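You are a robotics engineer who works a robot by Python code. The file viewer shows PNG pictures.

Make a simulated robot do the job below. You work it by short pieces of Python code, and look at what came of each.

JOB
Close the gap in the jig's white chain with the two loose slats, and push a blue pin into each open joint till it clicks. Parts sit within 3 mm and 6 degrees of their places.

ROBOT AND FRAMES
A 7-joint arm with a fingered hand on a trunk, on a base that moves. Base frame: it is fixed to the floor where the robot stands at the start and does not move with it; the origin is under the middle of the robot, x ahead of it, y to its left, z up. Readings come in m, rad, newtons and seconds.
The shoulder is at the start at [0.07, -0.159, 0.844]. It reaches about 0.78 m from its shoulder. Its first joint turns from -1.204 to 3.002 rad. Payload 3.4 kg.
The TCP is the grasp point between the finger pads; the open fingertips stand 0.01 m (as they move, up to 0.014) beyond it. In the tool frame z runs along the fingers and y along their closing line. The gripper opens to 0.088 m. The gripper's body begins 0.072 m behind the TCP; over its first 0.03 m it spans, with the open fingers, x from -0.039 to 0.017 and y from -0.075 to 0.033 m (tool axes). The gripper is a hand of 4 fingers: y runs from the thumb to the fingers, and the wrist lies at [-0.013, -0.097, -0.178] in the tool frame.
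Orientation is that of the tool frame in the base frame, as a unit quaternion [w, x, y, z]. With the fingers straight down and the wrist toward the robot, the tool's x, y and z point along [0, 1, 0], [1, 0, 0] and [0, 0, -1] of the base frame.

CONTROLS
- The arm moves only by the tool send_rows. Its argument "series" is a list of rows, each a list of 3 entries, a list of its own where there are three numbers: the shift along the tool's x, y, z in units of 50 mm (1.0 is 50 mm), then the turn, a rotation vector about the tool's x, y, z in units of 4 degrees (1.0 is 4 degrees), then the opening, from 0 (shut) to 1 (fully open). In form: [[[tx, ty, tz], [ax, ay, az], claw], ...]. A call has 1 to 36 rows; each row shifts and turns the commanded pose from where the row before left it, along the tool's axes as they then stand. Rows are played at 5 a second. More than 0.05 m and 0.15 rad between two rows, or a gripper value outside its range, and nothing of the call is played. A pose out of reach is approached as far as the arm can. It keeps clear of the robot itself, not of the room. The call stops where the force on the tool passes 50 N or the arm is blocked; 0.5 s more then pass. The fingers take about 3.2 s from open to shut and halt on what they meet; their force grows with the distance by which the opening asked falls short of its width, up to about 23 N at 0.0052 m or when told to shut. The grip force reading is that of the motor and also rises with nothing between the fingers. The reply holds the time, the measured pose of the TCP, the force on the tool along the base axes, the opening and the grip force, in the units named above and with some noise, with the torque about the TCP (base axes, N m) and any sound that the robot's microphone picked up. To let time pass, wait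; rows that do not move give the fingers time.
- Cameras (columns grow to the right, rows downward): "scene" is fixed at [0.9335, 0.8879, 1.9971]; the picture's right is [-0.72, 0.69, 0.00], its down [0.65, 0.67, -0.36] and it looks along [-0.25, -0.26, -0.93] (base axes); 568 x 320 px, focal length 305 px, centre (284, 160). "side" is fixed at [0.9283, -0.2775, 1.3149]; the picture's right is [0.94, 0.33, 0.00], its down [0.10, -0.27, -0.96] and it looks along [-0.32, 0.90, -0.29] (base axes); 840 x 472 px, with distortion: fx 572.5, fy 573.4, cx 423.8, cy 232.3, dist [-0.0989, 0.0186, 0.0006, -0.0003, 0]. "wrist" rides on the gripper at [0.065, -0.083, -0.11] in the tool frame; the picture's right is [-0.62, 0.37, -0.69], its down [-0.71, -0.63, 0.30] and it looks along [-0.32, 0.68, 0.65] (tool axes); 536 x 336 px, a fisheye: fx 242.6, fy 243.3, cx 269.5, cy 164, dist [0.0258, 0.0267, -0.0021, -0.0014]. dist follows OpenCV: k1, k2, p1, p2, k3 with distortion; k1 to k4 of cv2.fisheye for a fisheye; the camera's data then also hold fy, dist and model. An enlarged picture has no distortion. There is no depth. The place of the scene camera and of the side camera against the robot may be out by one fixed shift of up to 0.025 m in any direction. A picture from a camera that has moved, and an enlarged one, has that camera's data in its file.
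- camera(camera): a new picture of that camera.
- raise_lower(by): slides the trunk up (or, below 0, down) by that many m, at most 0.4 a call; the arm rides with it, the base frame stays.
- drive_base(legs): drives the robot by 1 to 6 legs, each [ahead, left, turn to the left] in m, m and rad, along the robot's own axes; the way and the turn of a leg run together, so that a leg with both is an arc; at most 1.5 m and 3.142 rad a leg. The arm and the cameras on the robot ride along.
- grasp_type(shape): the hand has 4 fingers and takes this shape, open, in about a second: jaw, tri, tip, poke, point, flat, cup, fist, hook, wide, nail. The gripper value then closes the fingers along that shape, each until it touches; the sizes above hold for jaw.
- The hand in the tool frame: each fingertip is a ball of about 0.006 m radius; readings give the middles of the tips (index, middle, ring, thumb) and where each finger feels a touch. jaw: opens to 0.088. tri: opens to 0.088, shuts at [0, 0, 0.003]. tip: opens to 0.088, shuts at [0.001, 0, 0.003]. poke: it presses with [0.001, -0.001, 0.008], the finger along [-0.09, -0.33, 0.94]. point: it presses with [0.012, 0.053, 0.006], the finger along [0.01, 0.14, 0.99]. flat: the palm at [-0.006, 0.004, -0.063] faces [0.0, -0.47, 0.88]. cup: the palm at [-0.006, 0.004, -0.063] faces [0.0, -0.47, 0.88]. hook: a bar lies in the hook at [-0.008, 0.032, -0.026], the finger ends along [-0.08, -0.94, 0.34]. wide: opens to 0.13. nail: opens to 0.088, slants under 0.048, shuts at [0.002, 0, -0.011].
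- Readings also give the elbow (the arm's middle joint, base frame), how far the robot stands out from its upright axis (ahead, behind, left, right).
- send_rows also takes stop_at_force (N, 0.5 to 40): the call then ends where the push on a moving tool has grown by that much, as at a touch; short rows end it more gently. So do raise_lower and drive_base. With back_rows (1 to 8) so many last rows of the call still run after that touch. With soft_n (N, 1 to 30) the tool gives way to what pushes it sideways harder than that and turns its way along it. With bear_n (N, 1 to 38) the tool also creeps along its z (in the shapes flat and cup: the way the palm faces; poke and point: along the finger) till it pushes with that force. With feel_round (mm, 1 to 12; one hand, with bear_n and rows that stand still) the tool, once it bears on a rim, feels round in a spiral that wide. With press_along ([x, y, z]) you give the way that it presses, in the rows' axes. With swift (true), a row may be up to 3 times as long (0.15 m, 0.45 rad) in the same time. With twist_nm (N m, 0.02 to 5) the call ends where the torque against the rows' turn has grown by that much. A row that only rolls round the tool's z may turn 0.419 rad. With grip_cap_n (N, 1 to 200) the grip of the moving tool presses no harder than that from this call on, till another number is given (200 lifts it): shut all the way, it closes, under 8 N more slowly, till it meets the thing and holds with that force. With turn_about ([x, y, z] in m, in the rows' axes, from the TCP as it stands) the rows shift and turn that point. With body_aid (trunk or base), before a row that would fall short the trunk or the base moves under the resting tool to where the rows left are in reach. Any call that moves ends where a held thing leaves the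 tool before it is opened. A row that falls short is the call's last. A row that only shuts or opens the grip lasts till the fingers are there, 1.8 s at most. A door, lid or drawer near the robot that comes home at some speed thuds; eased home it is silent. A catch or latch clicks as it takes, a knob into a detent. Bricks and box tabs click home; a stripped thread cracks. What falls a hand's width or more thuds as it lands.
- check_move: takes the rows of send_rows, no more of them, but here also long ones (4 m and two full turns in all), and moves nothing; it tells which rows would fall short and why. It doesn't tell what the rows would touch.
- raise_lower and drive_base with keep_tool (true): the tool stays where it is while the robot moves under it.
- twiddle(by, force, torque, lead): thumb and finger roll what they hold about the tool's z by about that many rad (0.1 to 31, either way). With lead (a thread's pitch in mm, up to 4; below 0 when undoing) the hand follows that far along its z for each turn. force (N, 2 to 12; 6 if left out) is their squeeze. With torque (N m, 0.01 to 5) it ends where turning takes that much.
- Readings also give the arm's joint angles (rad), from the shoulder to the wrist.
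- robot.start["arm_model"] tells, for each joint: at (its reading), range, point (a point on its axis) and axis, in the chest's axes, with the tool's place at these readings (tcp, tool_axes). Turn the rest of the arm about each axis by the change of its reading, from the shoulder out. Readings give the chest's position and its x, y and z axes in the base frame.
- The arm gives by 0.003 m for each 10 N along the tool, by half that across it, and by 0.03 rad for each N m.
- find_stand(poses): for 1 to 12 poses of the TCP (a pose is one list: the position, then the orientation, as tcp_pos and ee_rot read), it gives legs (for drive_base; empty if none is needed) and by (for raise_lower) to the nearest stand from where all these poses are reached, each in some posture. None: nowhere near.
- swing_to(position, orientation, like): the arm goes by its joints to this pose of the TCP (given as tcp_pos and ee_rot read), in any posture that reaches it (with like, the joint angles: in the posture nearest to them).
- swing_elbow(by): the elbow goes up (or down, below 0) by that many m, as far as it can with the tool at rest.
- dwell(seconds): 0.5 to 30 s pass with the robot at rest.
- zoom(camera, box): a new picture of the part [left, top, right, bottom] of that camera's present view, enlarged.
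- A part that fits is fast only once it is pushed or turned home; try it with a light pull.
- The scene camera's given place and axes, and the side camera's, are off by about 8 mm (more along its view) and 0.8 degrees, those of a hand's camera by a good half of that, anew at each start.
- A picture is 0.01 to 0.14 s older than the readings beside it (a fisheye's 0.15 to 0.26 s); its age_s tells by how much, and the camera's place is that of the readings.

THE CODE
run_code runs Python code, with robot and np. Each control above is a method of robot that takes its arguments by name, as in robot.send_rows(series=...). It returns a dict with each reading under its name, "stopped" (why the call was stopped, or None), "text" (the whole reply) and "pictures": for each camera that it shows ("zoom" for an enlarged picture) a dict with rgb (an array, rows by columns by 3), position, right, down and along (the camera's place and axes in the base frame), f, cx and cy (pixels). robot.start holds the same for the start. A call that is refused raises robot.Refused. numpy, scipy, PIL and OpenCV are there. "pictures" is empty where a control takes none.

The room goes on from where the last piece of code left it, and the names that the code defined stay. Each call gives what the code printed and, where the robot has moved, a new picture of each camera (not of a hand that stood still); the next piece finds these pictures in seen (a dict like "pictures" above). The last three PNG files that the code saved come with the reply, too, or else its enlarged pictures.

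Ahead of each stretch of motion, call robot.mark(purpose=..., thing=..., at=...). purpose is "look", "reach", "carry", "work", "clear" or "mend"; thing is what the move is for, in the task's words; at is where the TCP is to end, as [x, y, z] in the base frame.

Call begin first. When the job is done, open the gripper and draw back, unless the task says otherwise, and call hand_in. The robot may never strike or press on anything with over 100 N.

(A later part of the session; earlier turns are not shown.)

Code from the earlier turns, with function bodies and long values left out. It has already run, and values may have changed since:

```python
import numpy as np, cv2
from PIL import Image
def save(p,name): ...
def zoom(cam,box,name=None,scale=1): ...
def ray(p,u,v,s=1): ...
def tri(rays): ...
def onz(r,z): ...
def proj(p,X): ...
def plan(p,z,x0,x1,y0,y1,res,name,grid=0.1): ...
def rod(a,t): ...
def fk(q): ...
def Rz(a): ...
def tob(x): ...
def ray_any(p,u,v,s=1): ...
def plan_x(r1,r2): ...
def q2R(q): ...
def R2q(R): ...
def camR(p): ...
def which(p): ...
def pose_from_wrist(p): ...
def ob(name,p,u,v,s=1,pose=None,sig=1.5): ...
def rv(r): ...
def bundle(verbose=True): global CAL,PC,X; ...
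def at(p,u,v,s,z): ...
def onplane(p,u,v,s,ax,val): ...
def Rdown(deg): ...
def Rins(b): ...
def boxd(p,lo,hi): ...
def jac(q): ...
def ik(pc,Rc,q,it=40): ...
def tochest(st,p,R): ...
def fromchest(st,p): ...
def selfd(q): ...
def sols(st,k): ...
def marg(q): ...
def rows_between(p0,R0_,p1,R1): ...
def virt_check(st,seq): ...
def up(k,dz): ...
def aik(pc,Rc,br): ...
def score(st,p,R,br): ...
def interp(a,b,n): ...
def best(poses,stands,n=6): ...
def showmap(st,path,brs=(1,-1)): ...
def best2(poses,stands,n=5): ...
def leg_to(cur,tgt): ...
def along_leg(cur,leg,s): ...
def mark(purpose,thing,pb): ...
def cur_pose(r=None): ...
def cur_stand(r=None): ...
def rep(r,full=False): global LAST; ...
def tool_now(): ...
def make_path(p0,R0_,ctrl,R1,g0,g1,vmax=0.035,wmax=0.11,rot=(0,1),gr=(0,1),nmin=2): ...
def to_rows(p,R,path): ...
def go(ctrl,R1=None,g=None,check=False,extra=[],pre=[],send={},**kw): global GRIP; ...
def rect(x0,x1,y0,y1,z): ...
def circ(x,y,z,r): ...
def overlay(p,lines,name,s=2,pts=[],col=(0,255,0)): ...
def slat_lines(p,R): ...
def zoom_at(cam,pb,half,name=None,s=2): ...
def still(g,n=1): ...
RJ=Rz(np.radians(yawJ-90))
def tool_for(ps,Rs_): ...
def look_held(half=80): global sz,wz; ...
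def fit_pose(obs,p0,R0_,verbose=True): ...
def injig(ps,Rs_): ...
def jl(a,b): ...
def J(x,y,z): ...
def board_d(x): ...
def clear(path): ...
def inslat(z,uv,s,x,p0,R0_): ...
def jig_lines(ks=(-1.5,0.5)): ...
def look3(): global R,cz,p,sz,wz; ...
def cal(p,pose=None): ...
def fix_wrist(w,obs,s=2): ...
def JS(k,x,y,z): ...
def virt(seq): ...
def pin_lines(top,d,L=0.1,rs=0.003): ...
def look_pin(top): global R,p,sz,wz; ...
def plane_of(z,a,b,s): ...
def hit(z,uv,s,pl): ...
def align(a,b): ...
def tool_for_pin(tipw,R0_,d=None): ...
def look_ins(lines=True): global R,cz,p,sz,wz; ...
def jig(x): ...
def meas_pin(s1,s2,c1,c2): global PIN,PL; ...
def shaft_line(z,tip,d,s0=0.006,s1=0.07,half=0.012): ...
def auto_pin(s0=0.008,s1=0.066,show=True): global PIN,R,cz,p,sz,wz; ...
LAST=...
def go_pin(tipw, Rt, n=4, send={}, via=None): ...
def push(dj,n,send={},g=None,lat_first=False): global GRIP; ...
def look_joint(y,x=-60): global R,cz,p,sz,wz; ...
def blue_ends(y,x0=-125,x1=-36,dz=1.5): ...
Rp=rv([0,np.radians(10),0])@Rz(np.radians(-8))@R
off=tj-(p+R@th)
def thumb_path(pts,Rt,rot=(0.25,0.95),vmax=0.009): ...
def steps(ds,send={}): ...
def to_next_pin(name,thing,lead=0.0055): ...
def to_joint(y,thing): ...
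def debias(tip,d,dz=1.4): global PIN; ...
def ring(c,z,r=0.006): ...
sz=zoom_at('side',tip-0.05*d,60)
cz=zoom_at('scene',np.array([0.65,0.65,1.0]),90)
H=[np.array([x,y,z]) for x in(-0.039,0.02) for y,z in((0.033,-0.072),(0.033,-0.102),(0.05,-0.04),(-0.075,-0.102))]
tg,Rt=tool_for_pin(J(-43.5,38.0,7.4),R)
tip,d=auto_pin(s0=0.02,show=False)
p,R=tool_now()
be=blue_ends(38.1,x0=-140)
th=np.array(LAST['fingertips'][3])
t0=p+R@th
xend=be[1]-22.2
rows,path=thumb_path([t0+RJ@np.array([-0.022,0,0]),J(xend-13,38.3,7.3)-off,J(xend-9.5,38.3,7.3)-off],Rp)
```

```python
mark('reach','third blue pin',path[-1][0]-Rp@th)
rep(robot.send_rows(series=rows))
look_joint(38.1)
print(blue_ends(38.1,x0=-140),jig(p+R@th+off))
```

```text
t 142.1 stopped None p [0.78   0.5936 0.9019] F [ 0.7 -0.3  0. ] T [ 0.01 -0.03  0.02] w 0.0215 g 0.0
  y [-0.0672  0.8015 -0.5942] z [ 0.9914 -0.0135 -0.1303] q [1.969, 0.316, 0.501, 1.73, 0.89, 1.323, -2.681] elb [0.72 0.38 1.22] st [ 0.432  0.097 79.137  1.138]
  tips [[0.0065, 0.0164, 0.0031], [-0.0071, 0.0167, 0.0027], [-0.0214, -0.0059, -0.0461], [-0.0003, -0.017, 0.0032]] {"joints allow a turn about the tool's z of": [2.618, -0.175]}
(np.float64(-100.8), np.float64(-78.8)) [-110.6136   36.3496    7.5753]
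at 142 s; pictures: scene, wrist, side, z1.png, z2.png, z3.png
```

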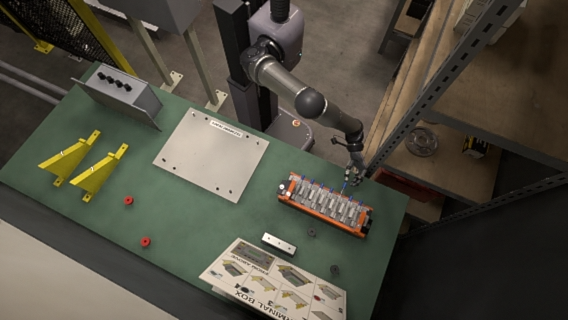

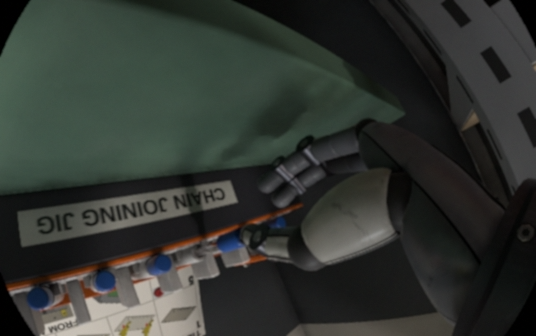

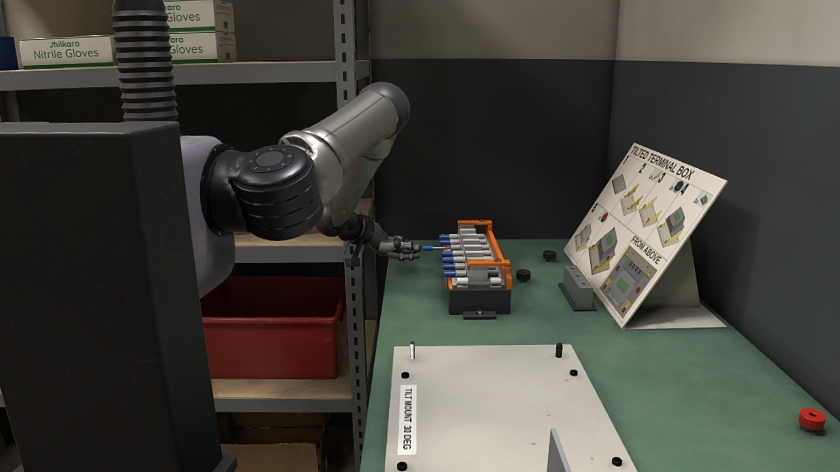

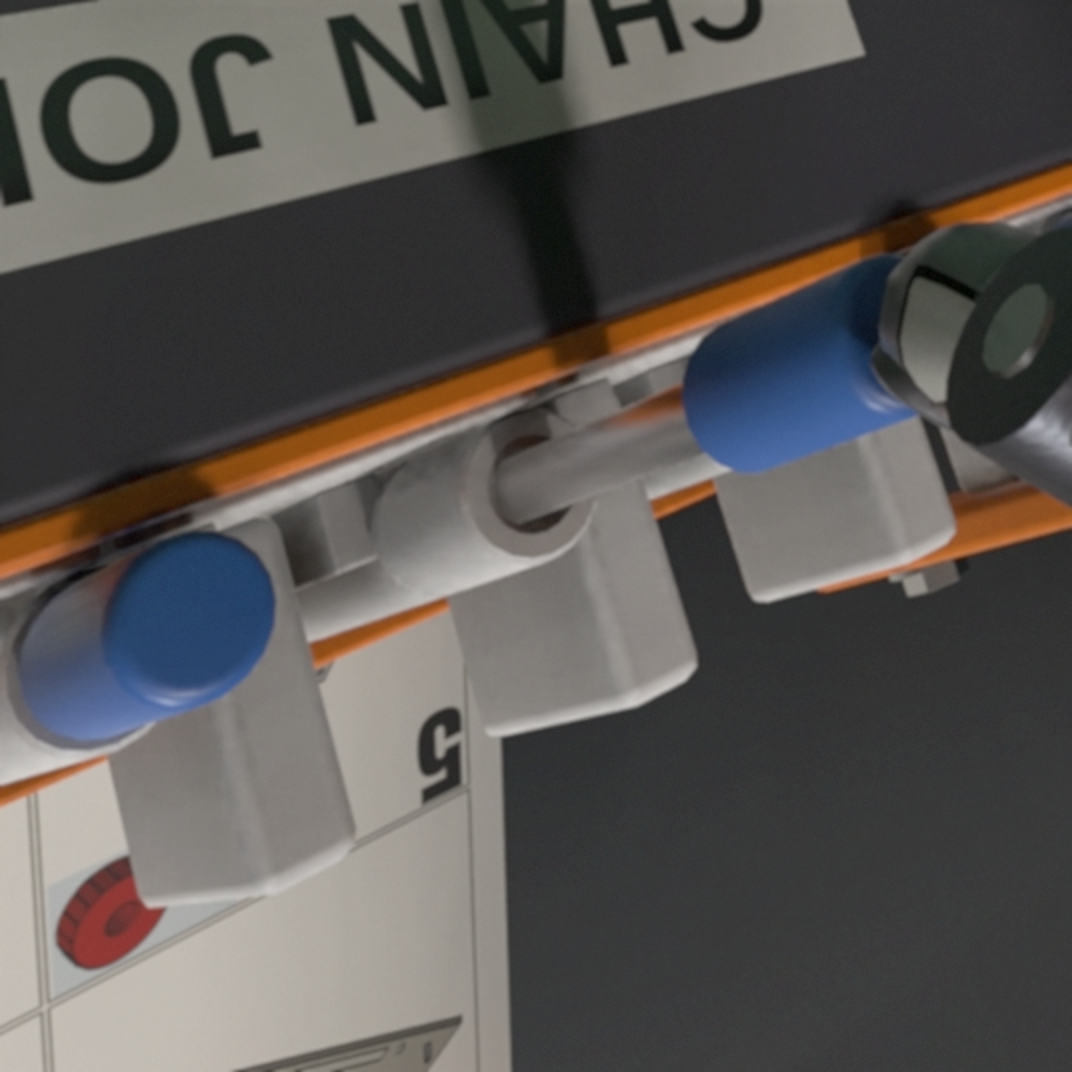

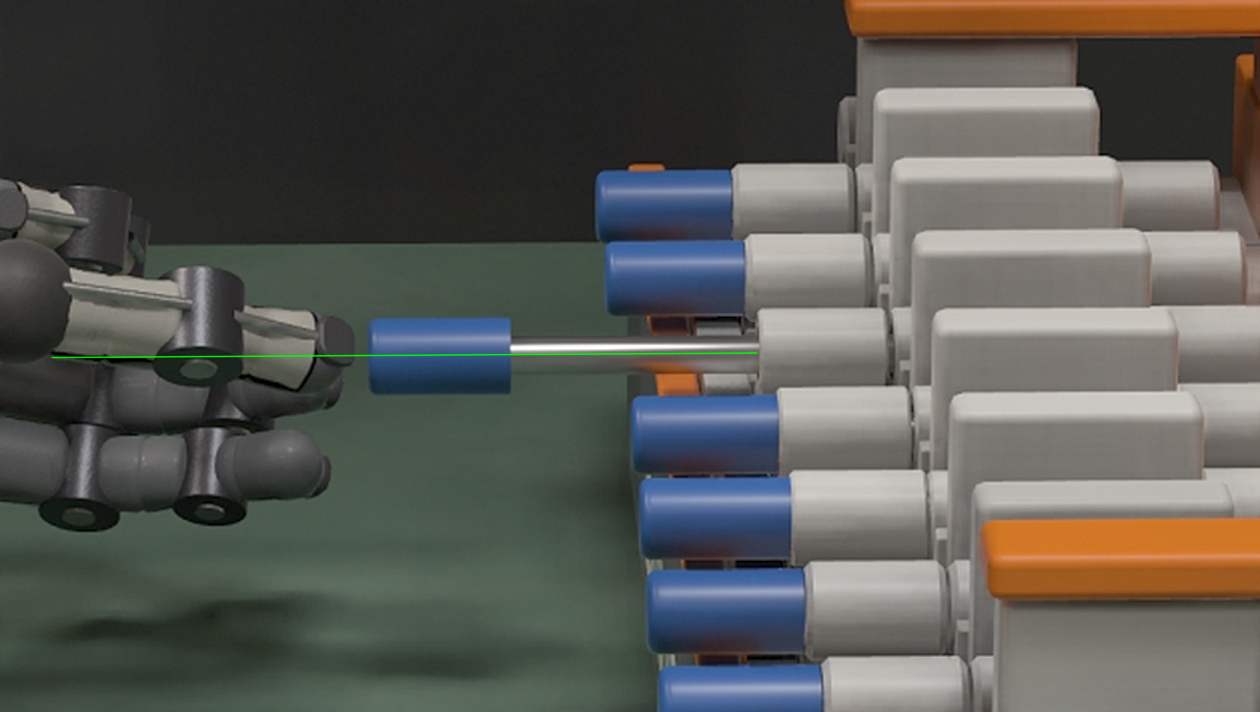

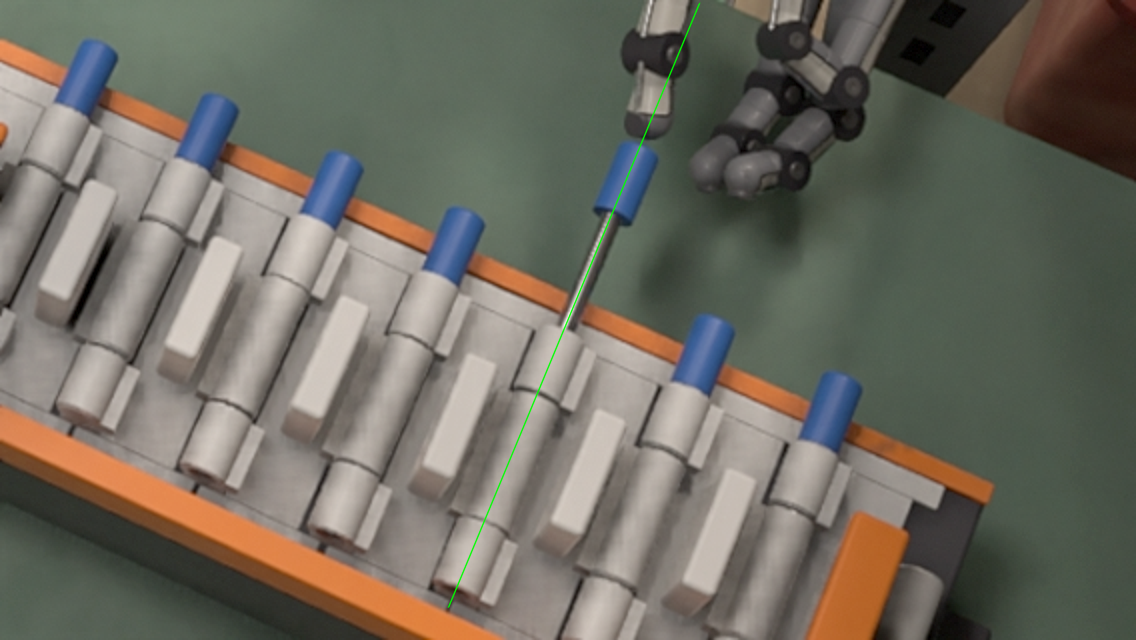

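```python
p,R=tool_now()
mark('work','third blue pin',p+RJ@np.array([0.042,0,0]))
r=steps([[2.5,0.2,0],[3,0.2,0],[3,0.1,0]]+[[3,0,0]]*9+[[1.5,0,0]]*10,dict(stop_at_force=20))
print([l for l in r['text'].split('\n') if 'heard' in l])
look_joint(38.1)
print(blue_ends(38.1),jig(p+R@th+off))
```

```text
t 146.9 stopped None p [0.8221 0.5946 0.9023] F [-14.5  -1.9   0.6] T [ 0.01 -0.18 -0.24] w 0.0216 g 0.0
  y [-0.063   0.8013 -0.5949] z [ 0.992  -0.015  -0.1254] q [1.983, 0.403, 0.443, 1.71, 0.819, 1.246, -2.709] elb [0.75 0.37 1.22] st [ 0.432  0.097 79.137  1.138]
  tips [[0.0065, 0.0164, 0.0031], [-0.0071, 0.0167, 0.0027], [-0.0214, -0.0059, -0.0461], [0.0, -0.0165, 0.0026]] {'touch': [None, None, None, [-0.0018, -0.0195, 0.0096]], "joints allow a turn about the tool's z of": [2.618, -0.175], 'heard': 'snap'}
['heard: snap']
(np.float64(-62.0), np.float64(-40.0)) [-69.868   36.5951   9.2633]
at 147 s; pictures: scene, wrist, side, z1.png, z2.png, z3.png
```

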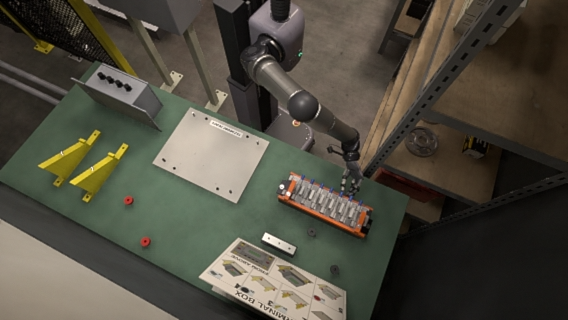

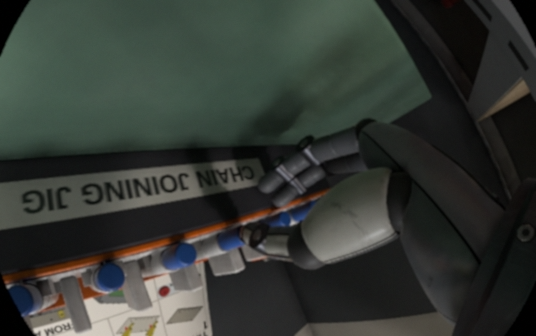

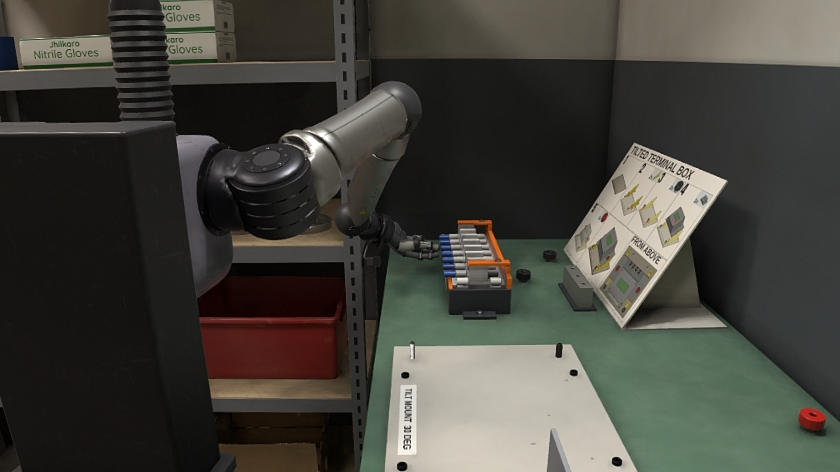

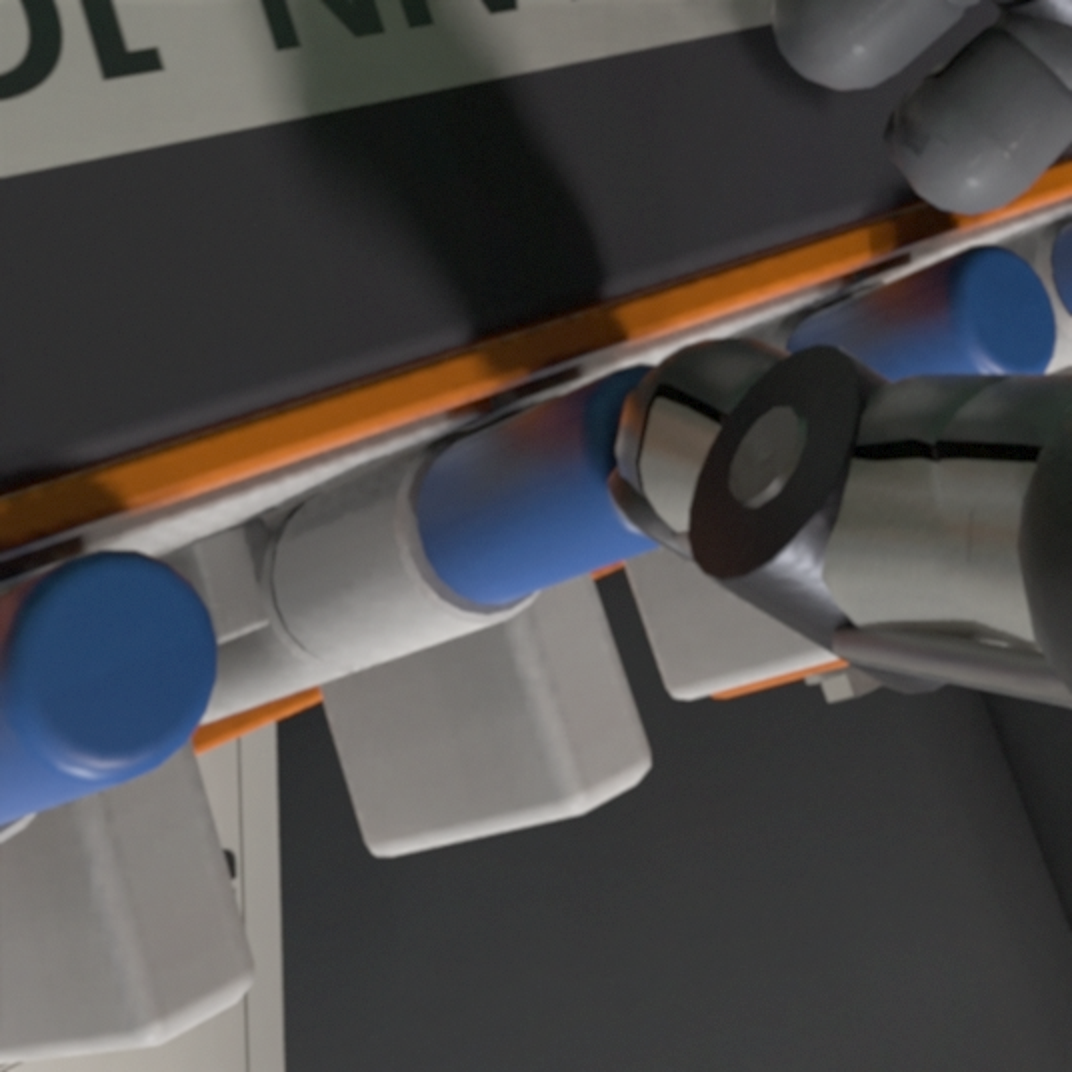

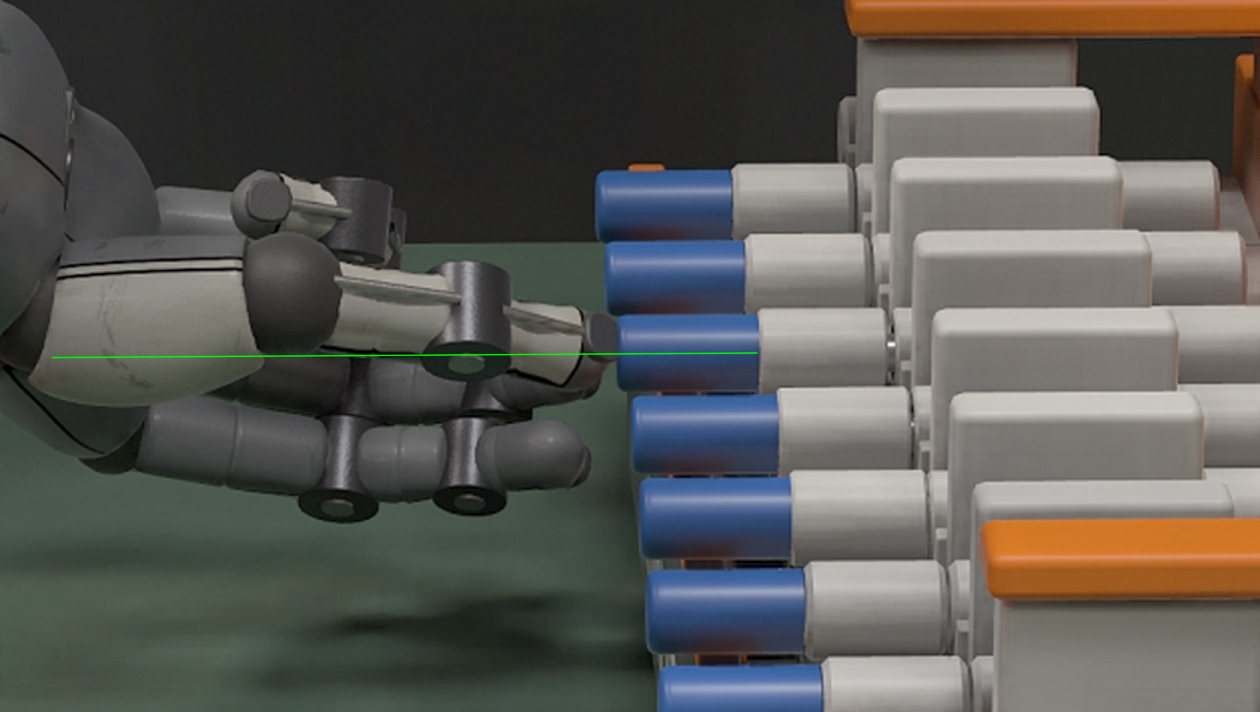

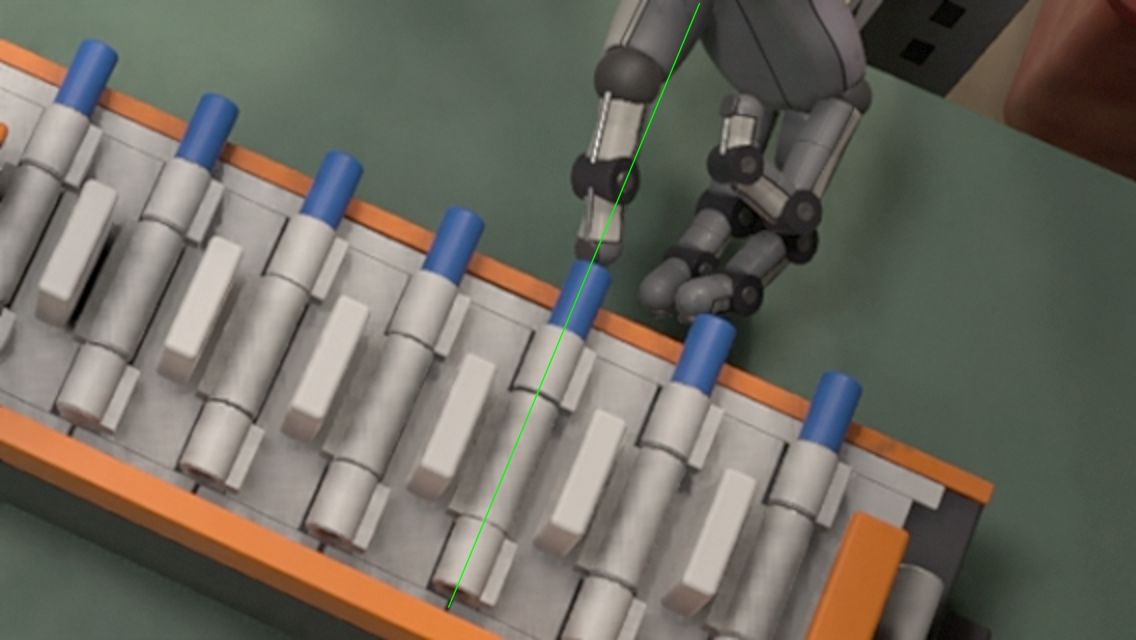

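```python
p,R=tool_now()
end=p+[-0.075,-0.07,0.15]
ctrl=[p+[-0.04,0,0.003],p+[-0.055,-0.02,0.07],end]
path=go(ctrl,None,g=1.0,gr=(0.3,1.0),vmax=0.022,check=True)
print(np.array([list(a)+[g] for a,RR,g in path]).round(3))
print('shelf hand',np.round([min(boxd(a+RR@o,[-1,0.65,0],[0.65,1.2,2]) for o in H) for a,RR,g in path],3))
mark('clear','white chain',end+[0.008,0,0])
r=go(ctrl,None,g=1.0,gr=(0.3,1.0),vmax=0.022)
for y in (-114.3,-76.2,-38.1,0,38.1,76.2,114.3): print(y,blue_ends(y))
sz=zoom_at('side',J(0,0,7),70);overlay(sz,[],'z1.png',1.5)
cz=zoom_at('scene',J(0,0,7),60);overlay(cz,[],'z2.png',2)
wz=zoom_at('wrist',J(0,0,7),150);overlay(wz,[],'z3.png',2)
```

```text
11 every row is in reach
[[0.814 0.592 0.903 0.25 ]
 [0.8   0.592 0.907 0.25 ]
 [0.782 0.588 0.919 0.25 ]
 [0.774 0.583 0.938 0.318]
 [0.769 0.575 0.959 0.416]
 [0.764 0.566 0.978 0.513]
 [0.76  0.555 0.997 0.61 ]
 [0.755 0.545 1.015 0.708]
 [0.751 0.534 1.034 0.805]
 [0.748 0.526 1.046 0.903]
 [0.746 0.523 1.052 1.   ]]
shelf hand [0.065 0.051 0.035 0.03  0.031 0.037 0.045 0.055 0.065 0.073 0.077]
t 149.8 stopped None p [0.7578 0.5222 1.0514] F [-0.  -0.1 -0.2] T [0.02 0.03 0.  ] w 0.0823 g 0.1
  y [-0.0732  0.8015 -0.5936] z [ 0.991  -0.0084 -0.1335] q [2.48, 0.485, 0.574, 2.173, 1.108, 1.471, -2.84] elb [0.75 0.29 1.32] st [ 0.432  0.097 79.137  1.137]
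  tips [[0.0082, 0.0488, 0.0027], [-0.0066, 0.05, 0.0039], [-0.0214, -0.0059, -0.0461], [-0.0003, -0.0503, 0.0015]] {"joints allow a turn about the tool's z of": [2.443, -0.175]}
  rows 11 now [0.7585 0.5217 1.0507] err mm [12.4 -0.8 -1.4] deg [-0.01  0.54  0.13]
-114.3 (np.float64(-62.5), np.float64(-40.0))
-76.2 (np.float64(-62.6), np.float64(-40.1))
-38.1 (np.float64(-61.9), np.float64(-39.7))
0 (np.float64(-61.5), np.float64(-39.3))
38.1 (np.float64(-62.1), np.float64(-40.0))
76.2 (np.float64(-62.5), np.float64(-40.0))
114.3 (np.float64(-62.4), np.float64(-39.9))
at 150 s; pictures: scene, wrist, side, z1.png, z2.png, z3.png
```

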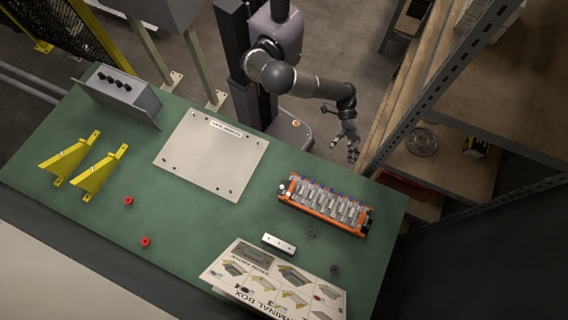

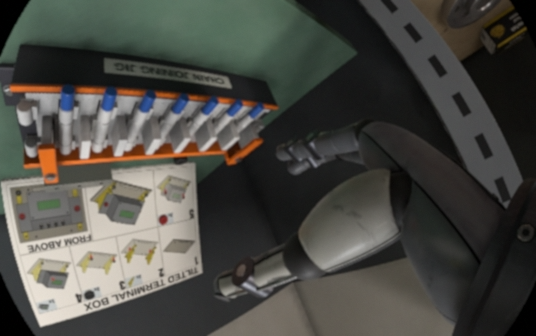

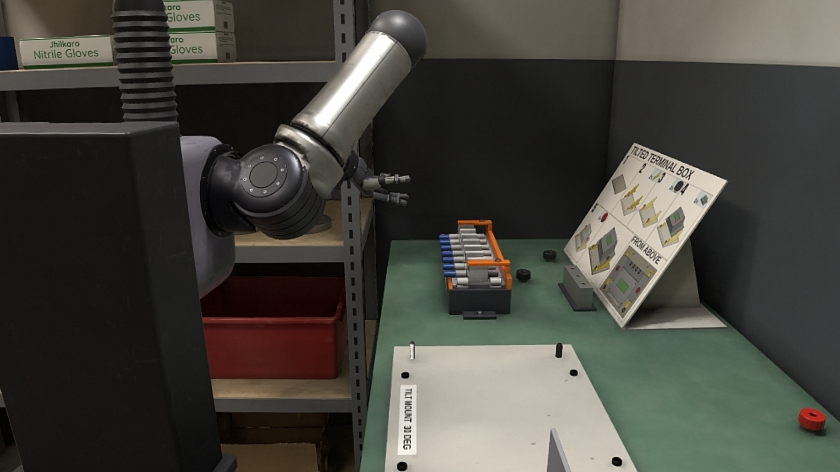

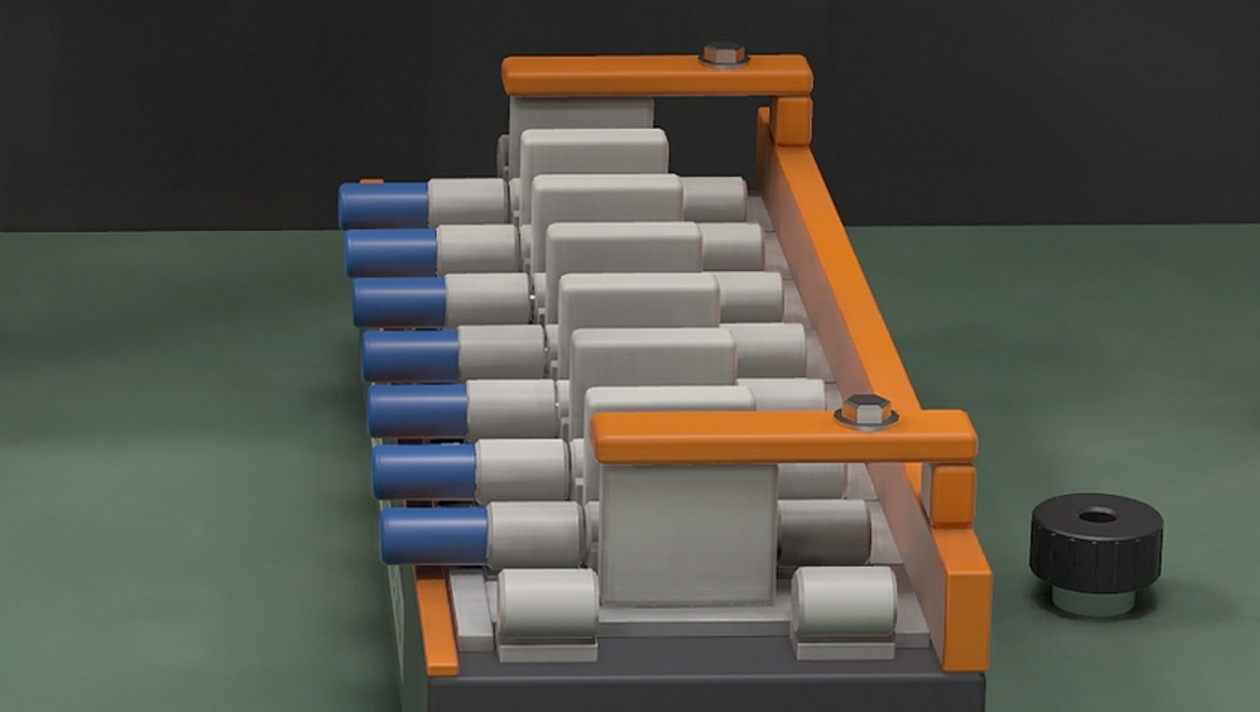

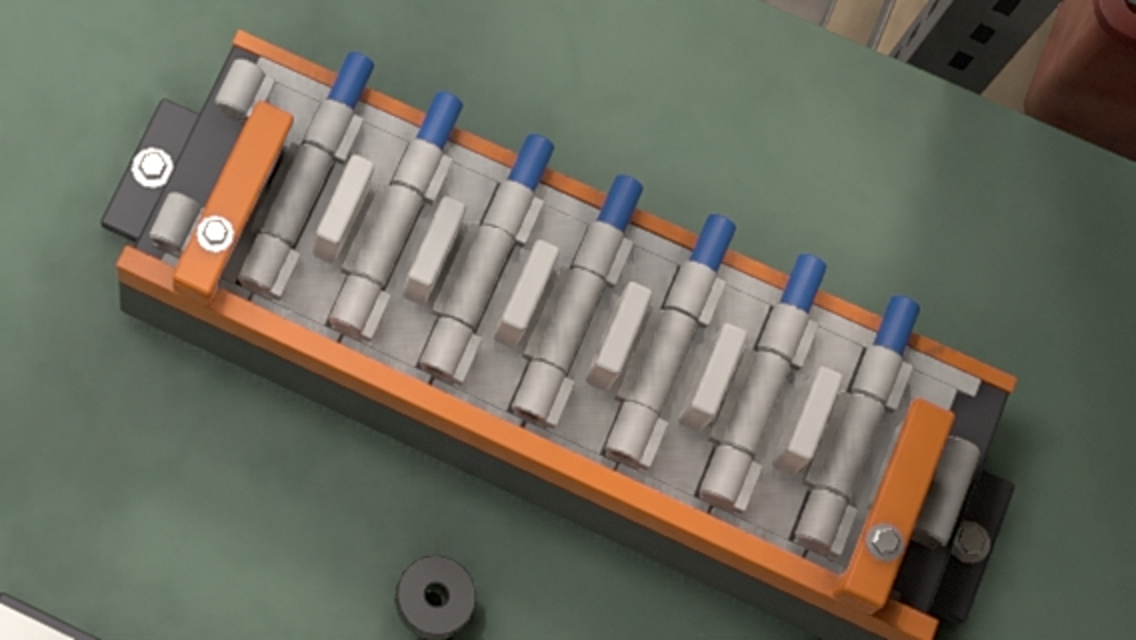

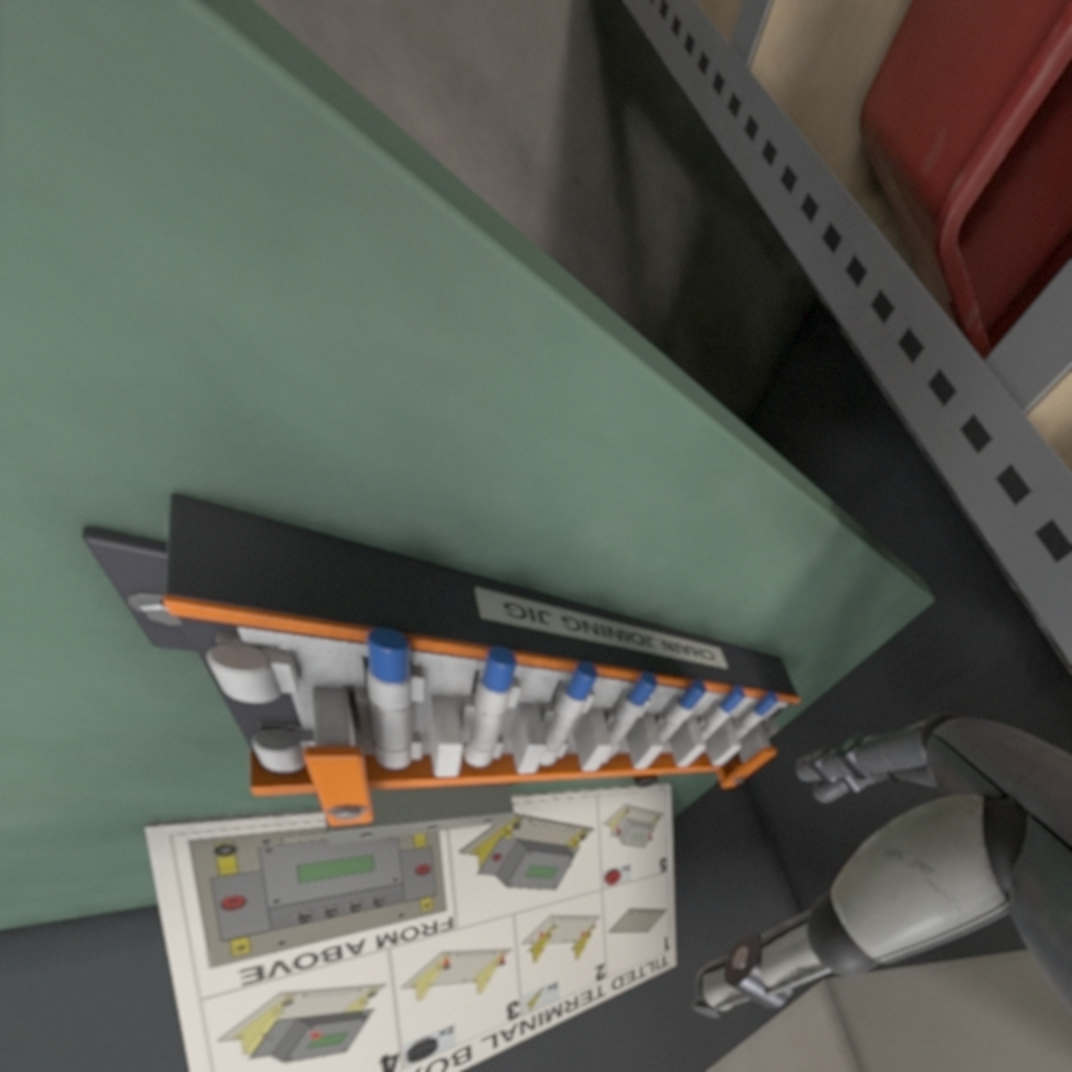

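```python
a=robot.start['pictures']['scene']['rgb'];b=robot.camera(camera='scene')['pictures']['scene']['rgb']
Image.fromarray(np.vstack([a,b])).resize((1136,1280),Image.BICUBIC).save('cmp.png')
```

```text
at 150 s; pictures: cmp.png
```

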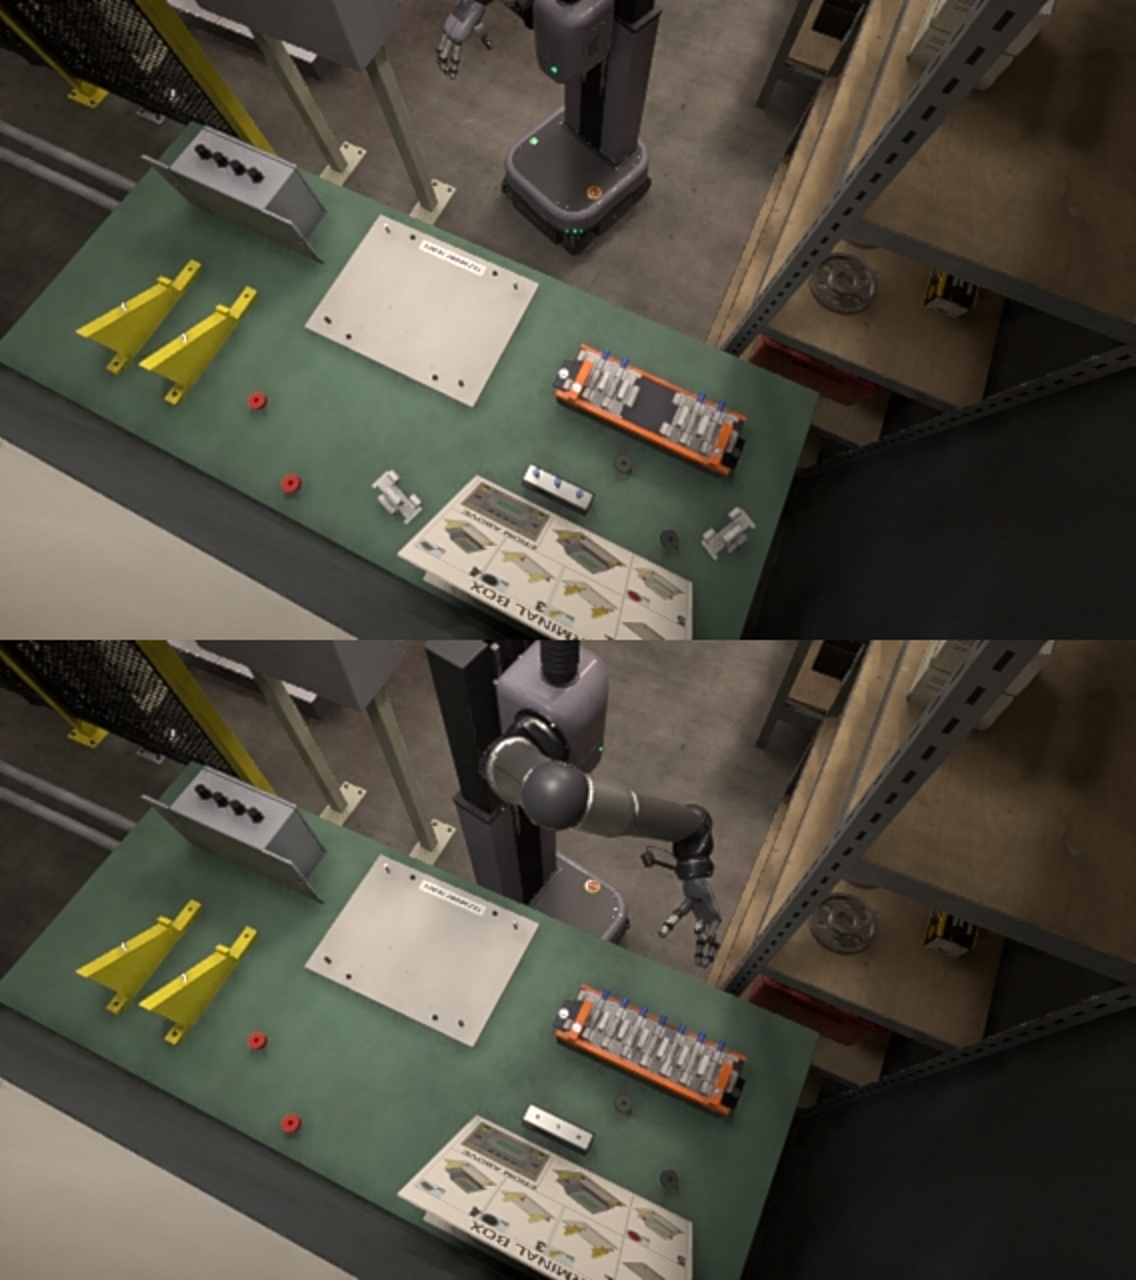

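Request:
hand_in()

```text
Handed in.
```

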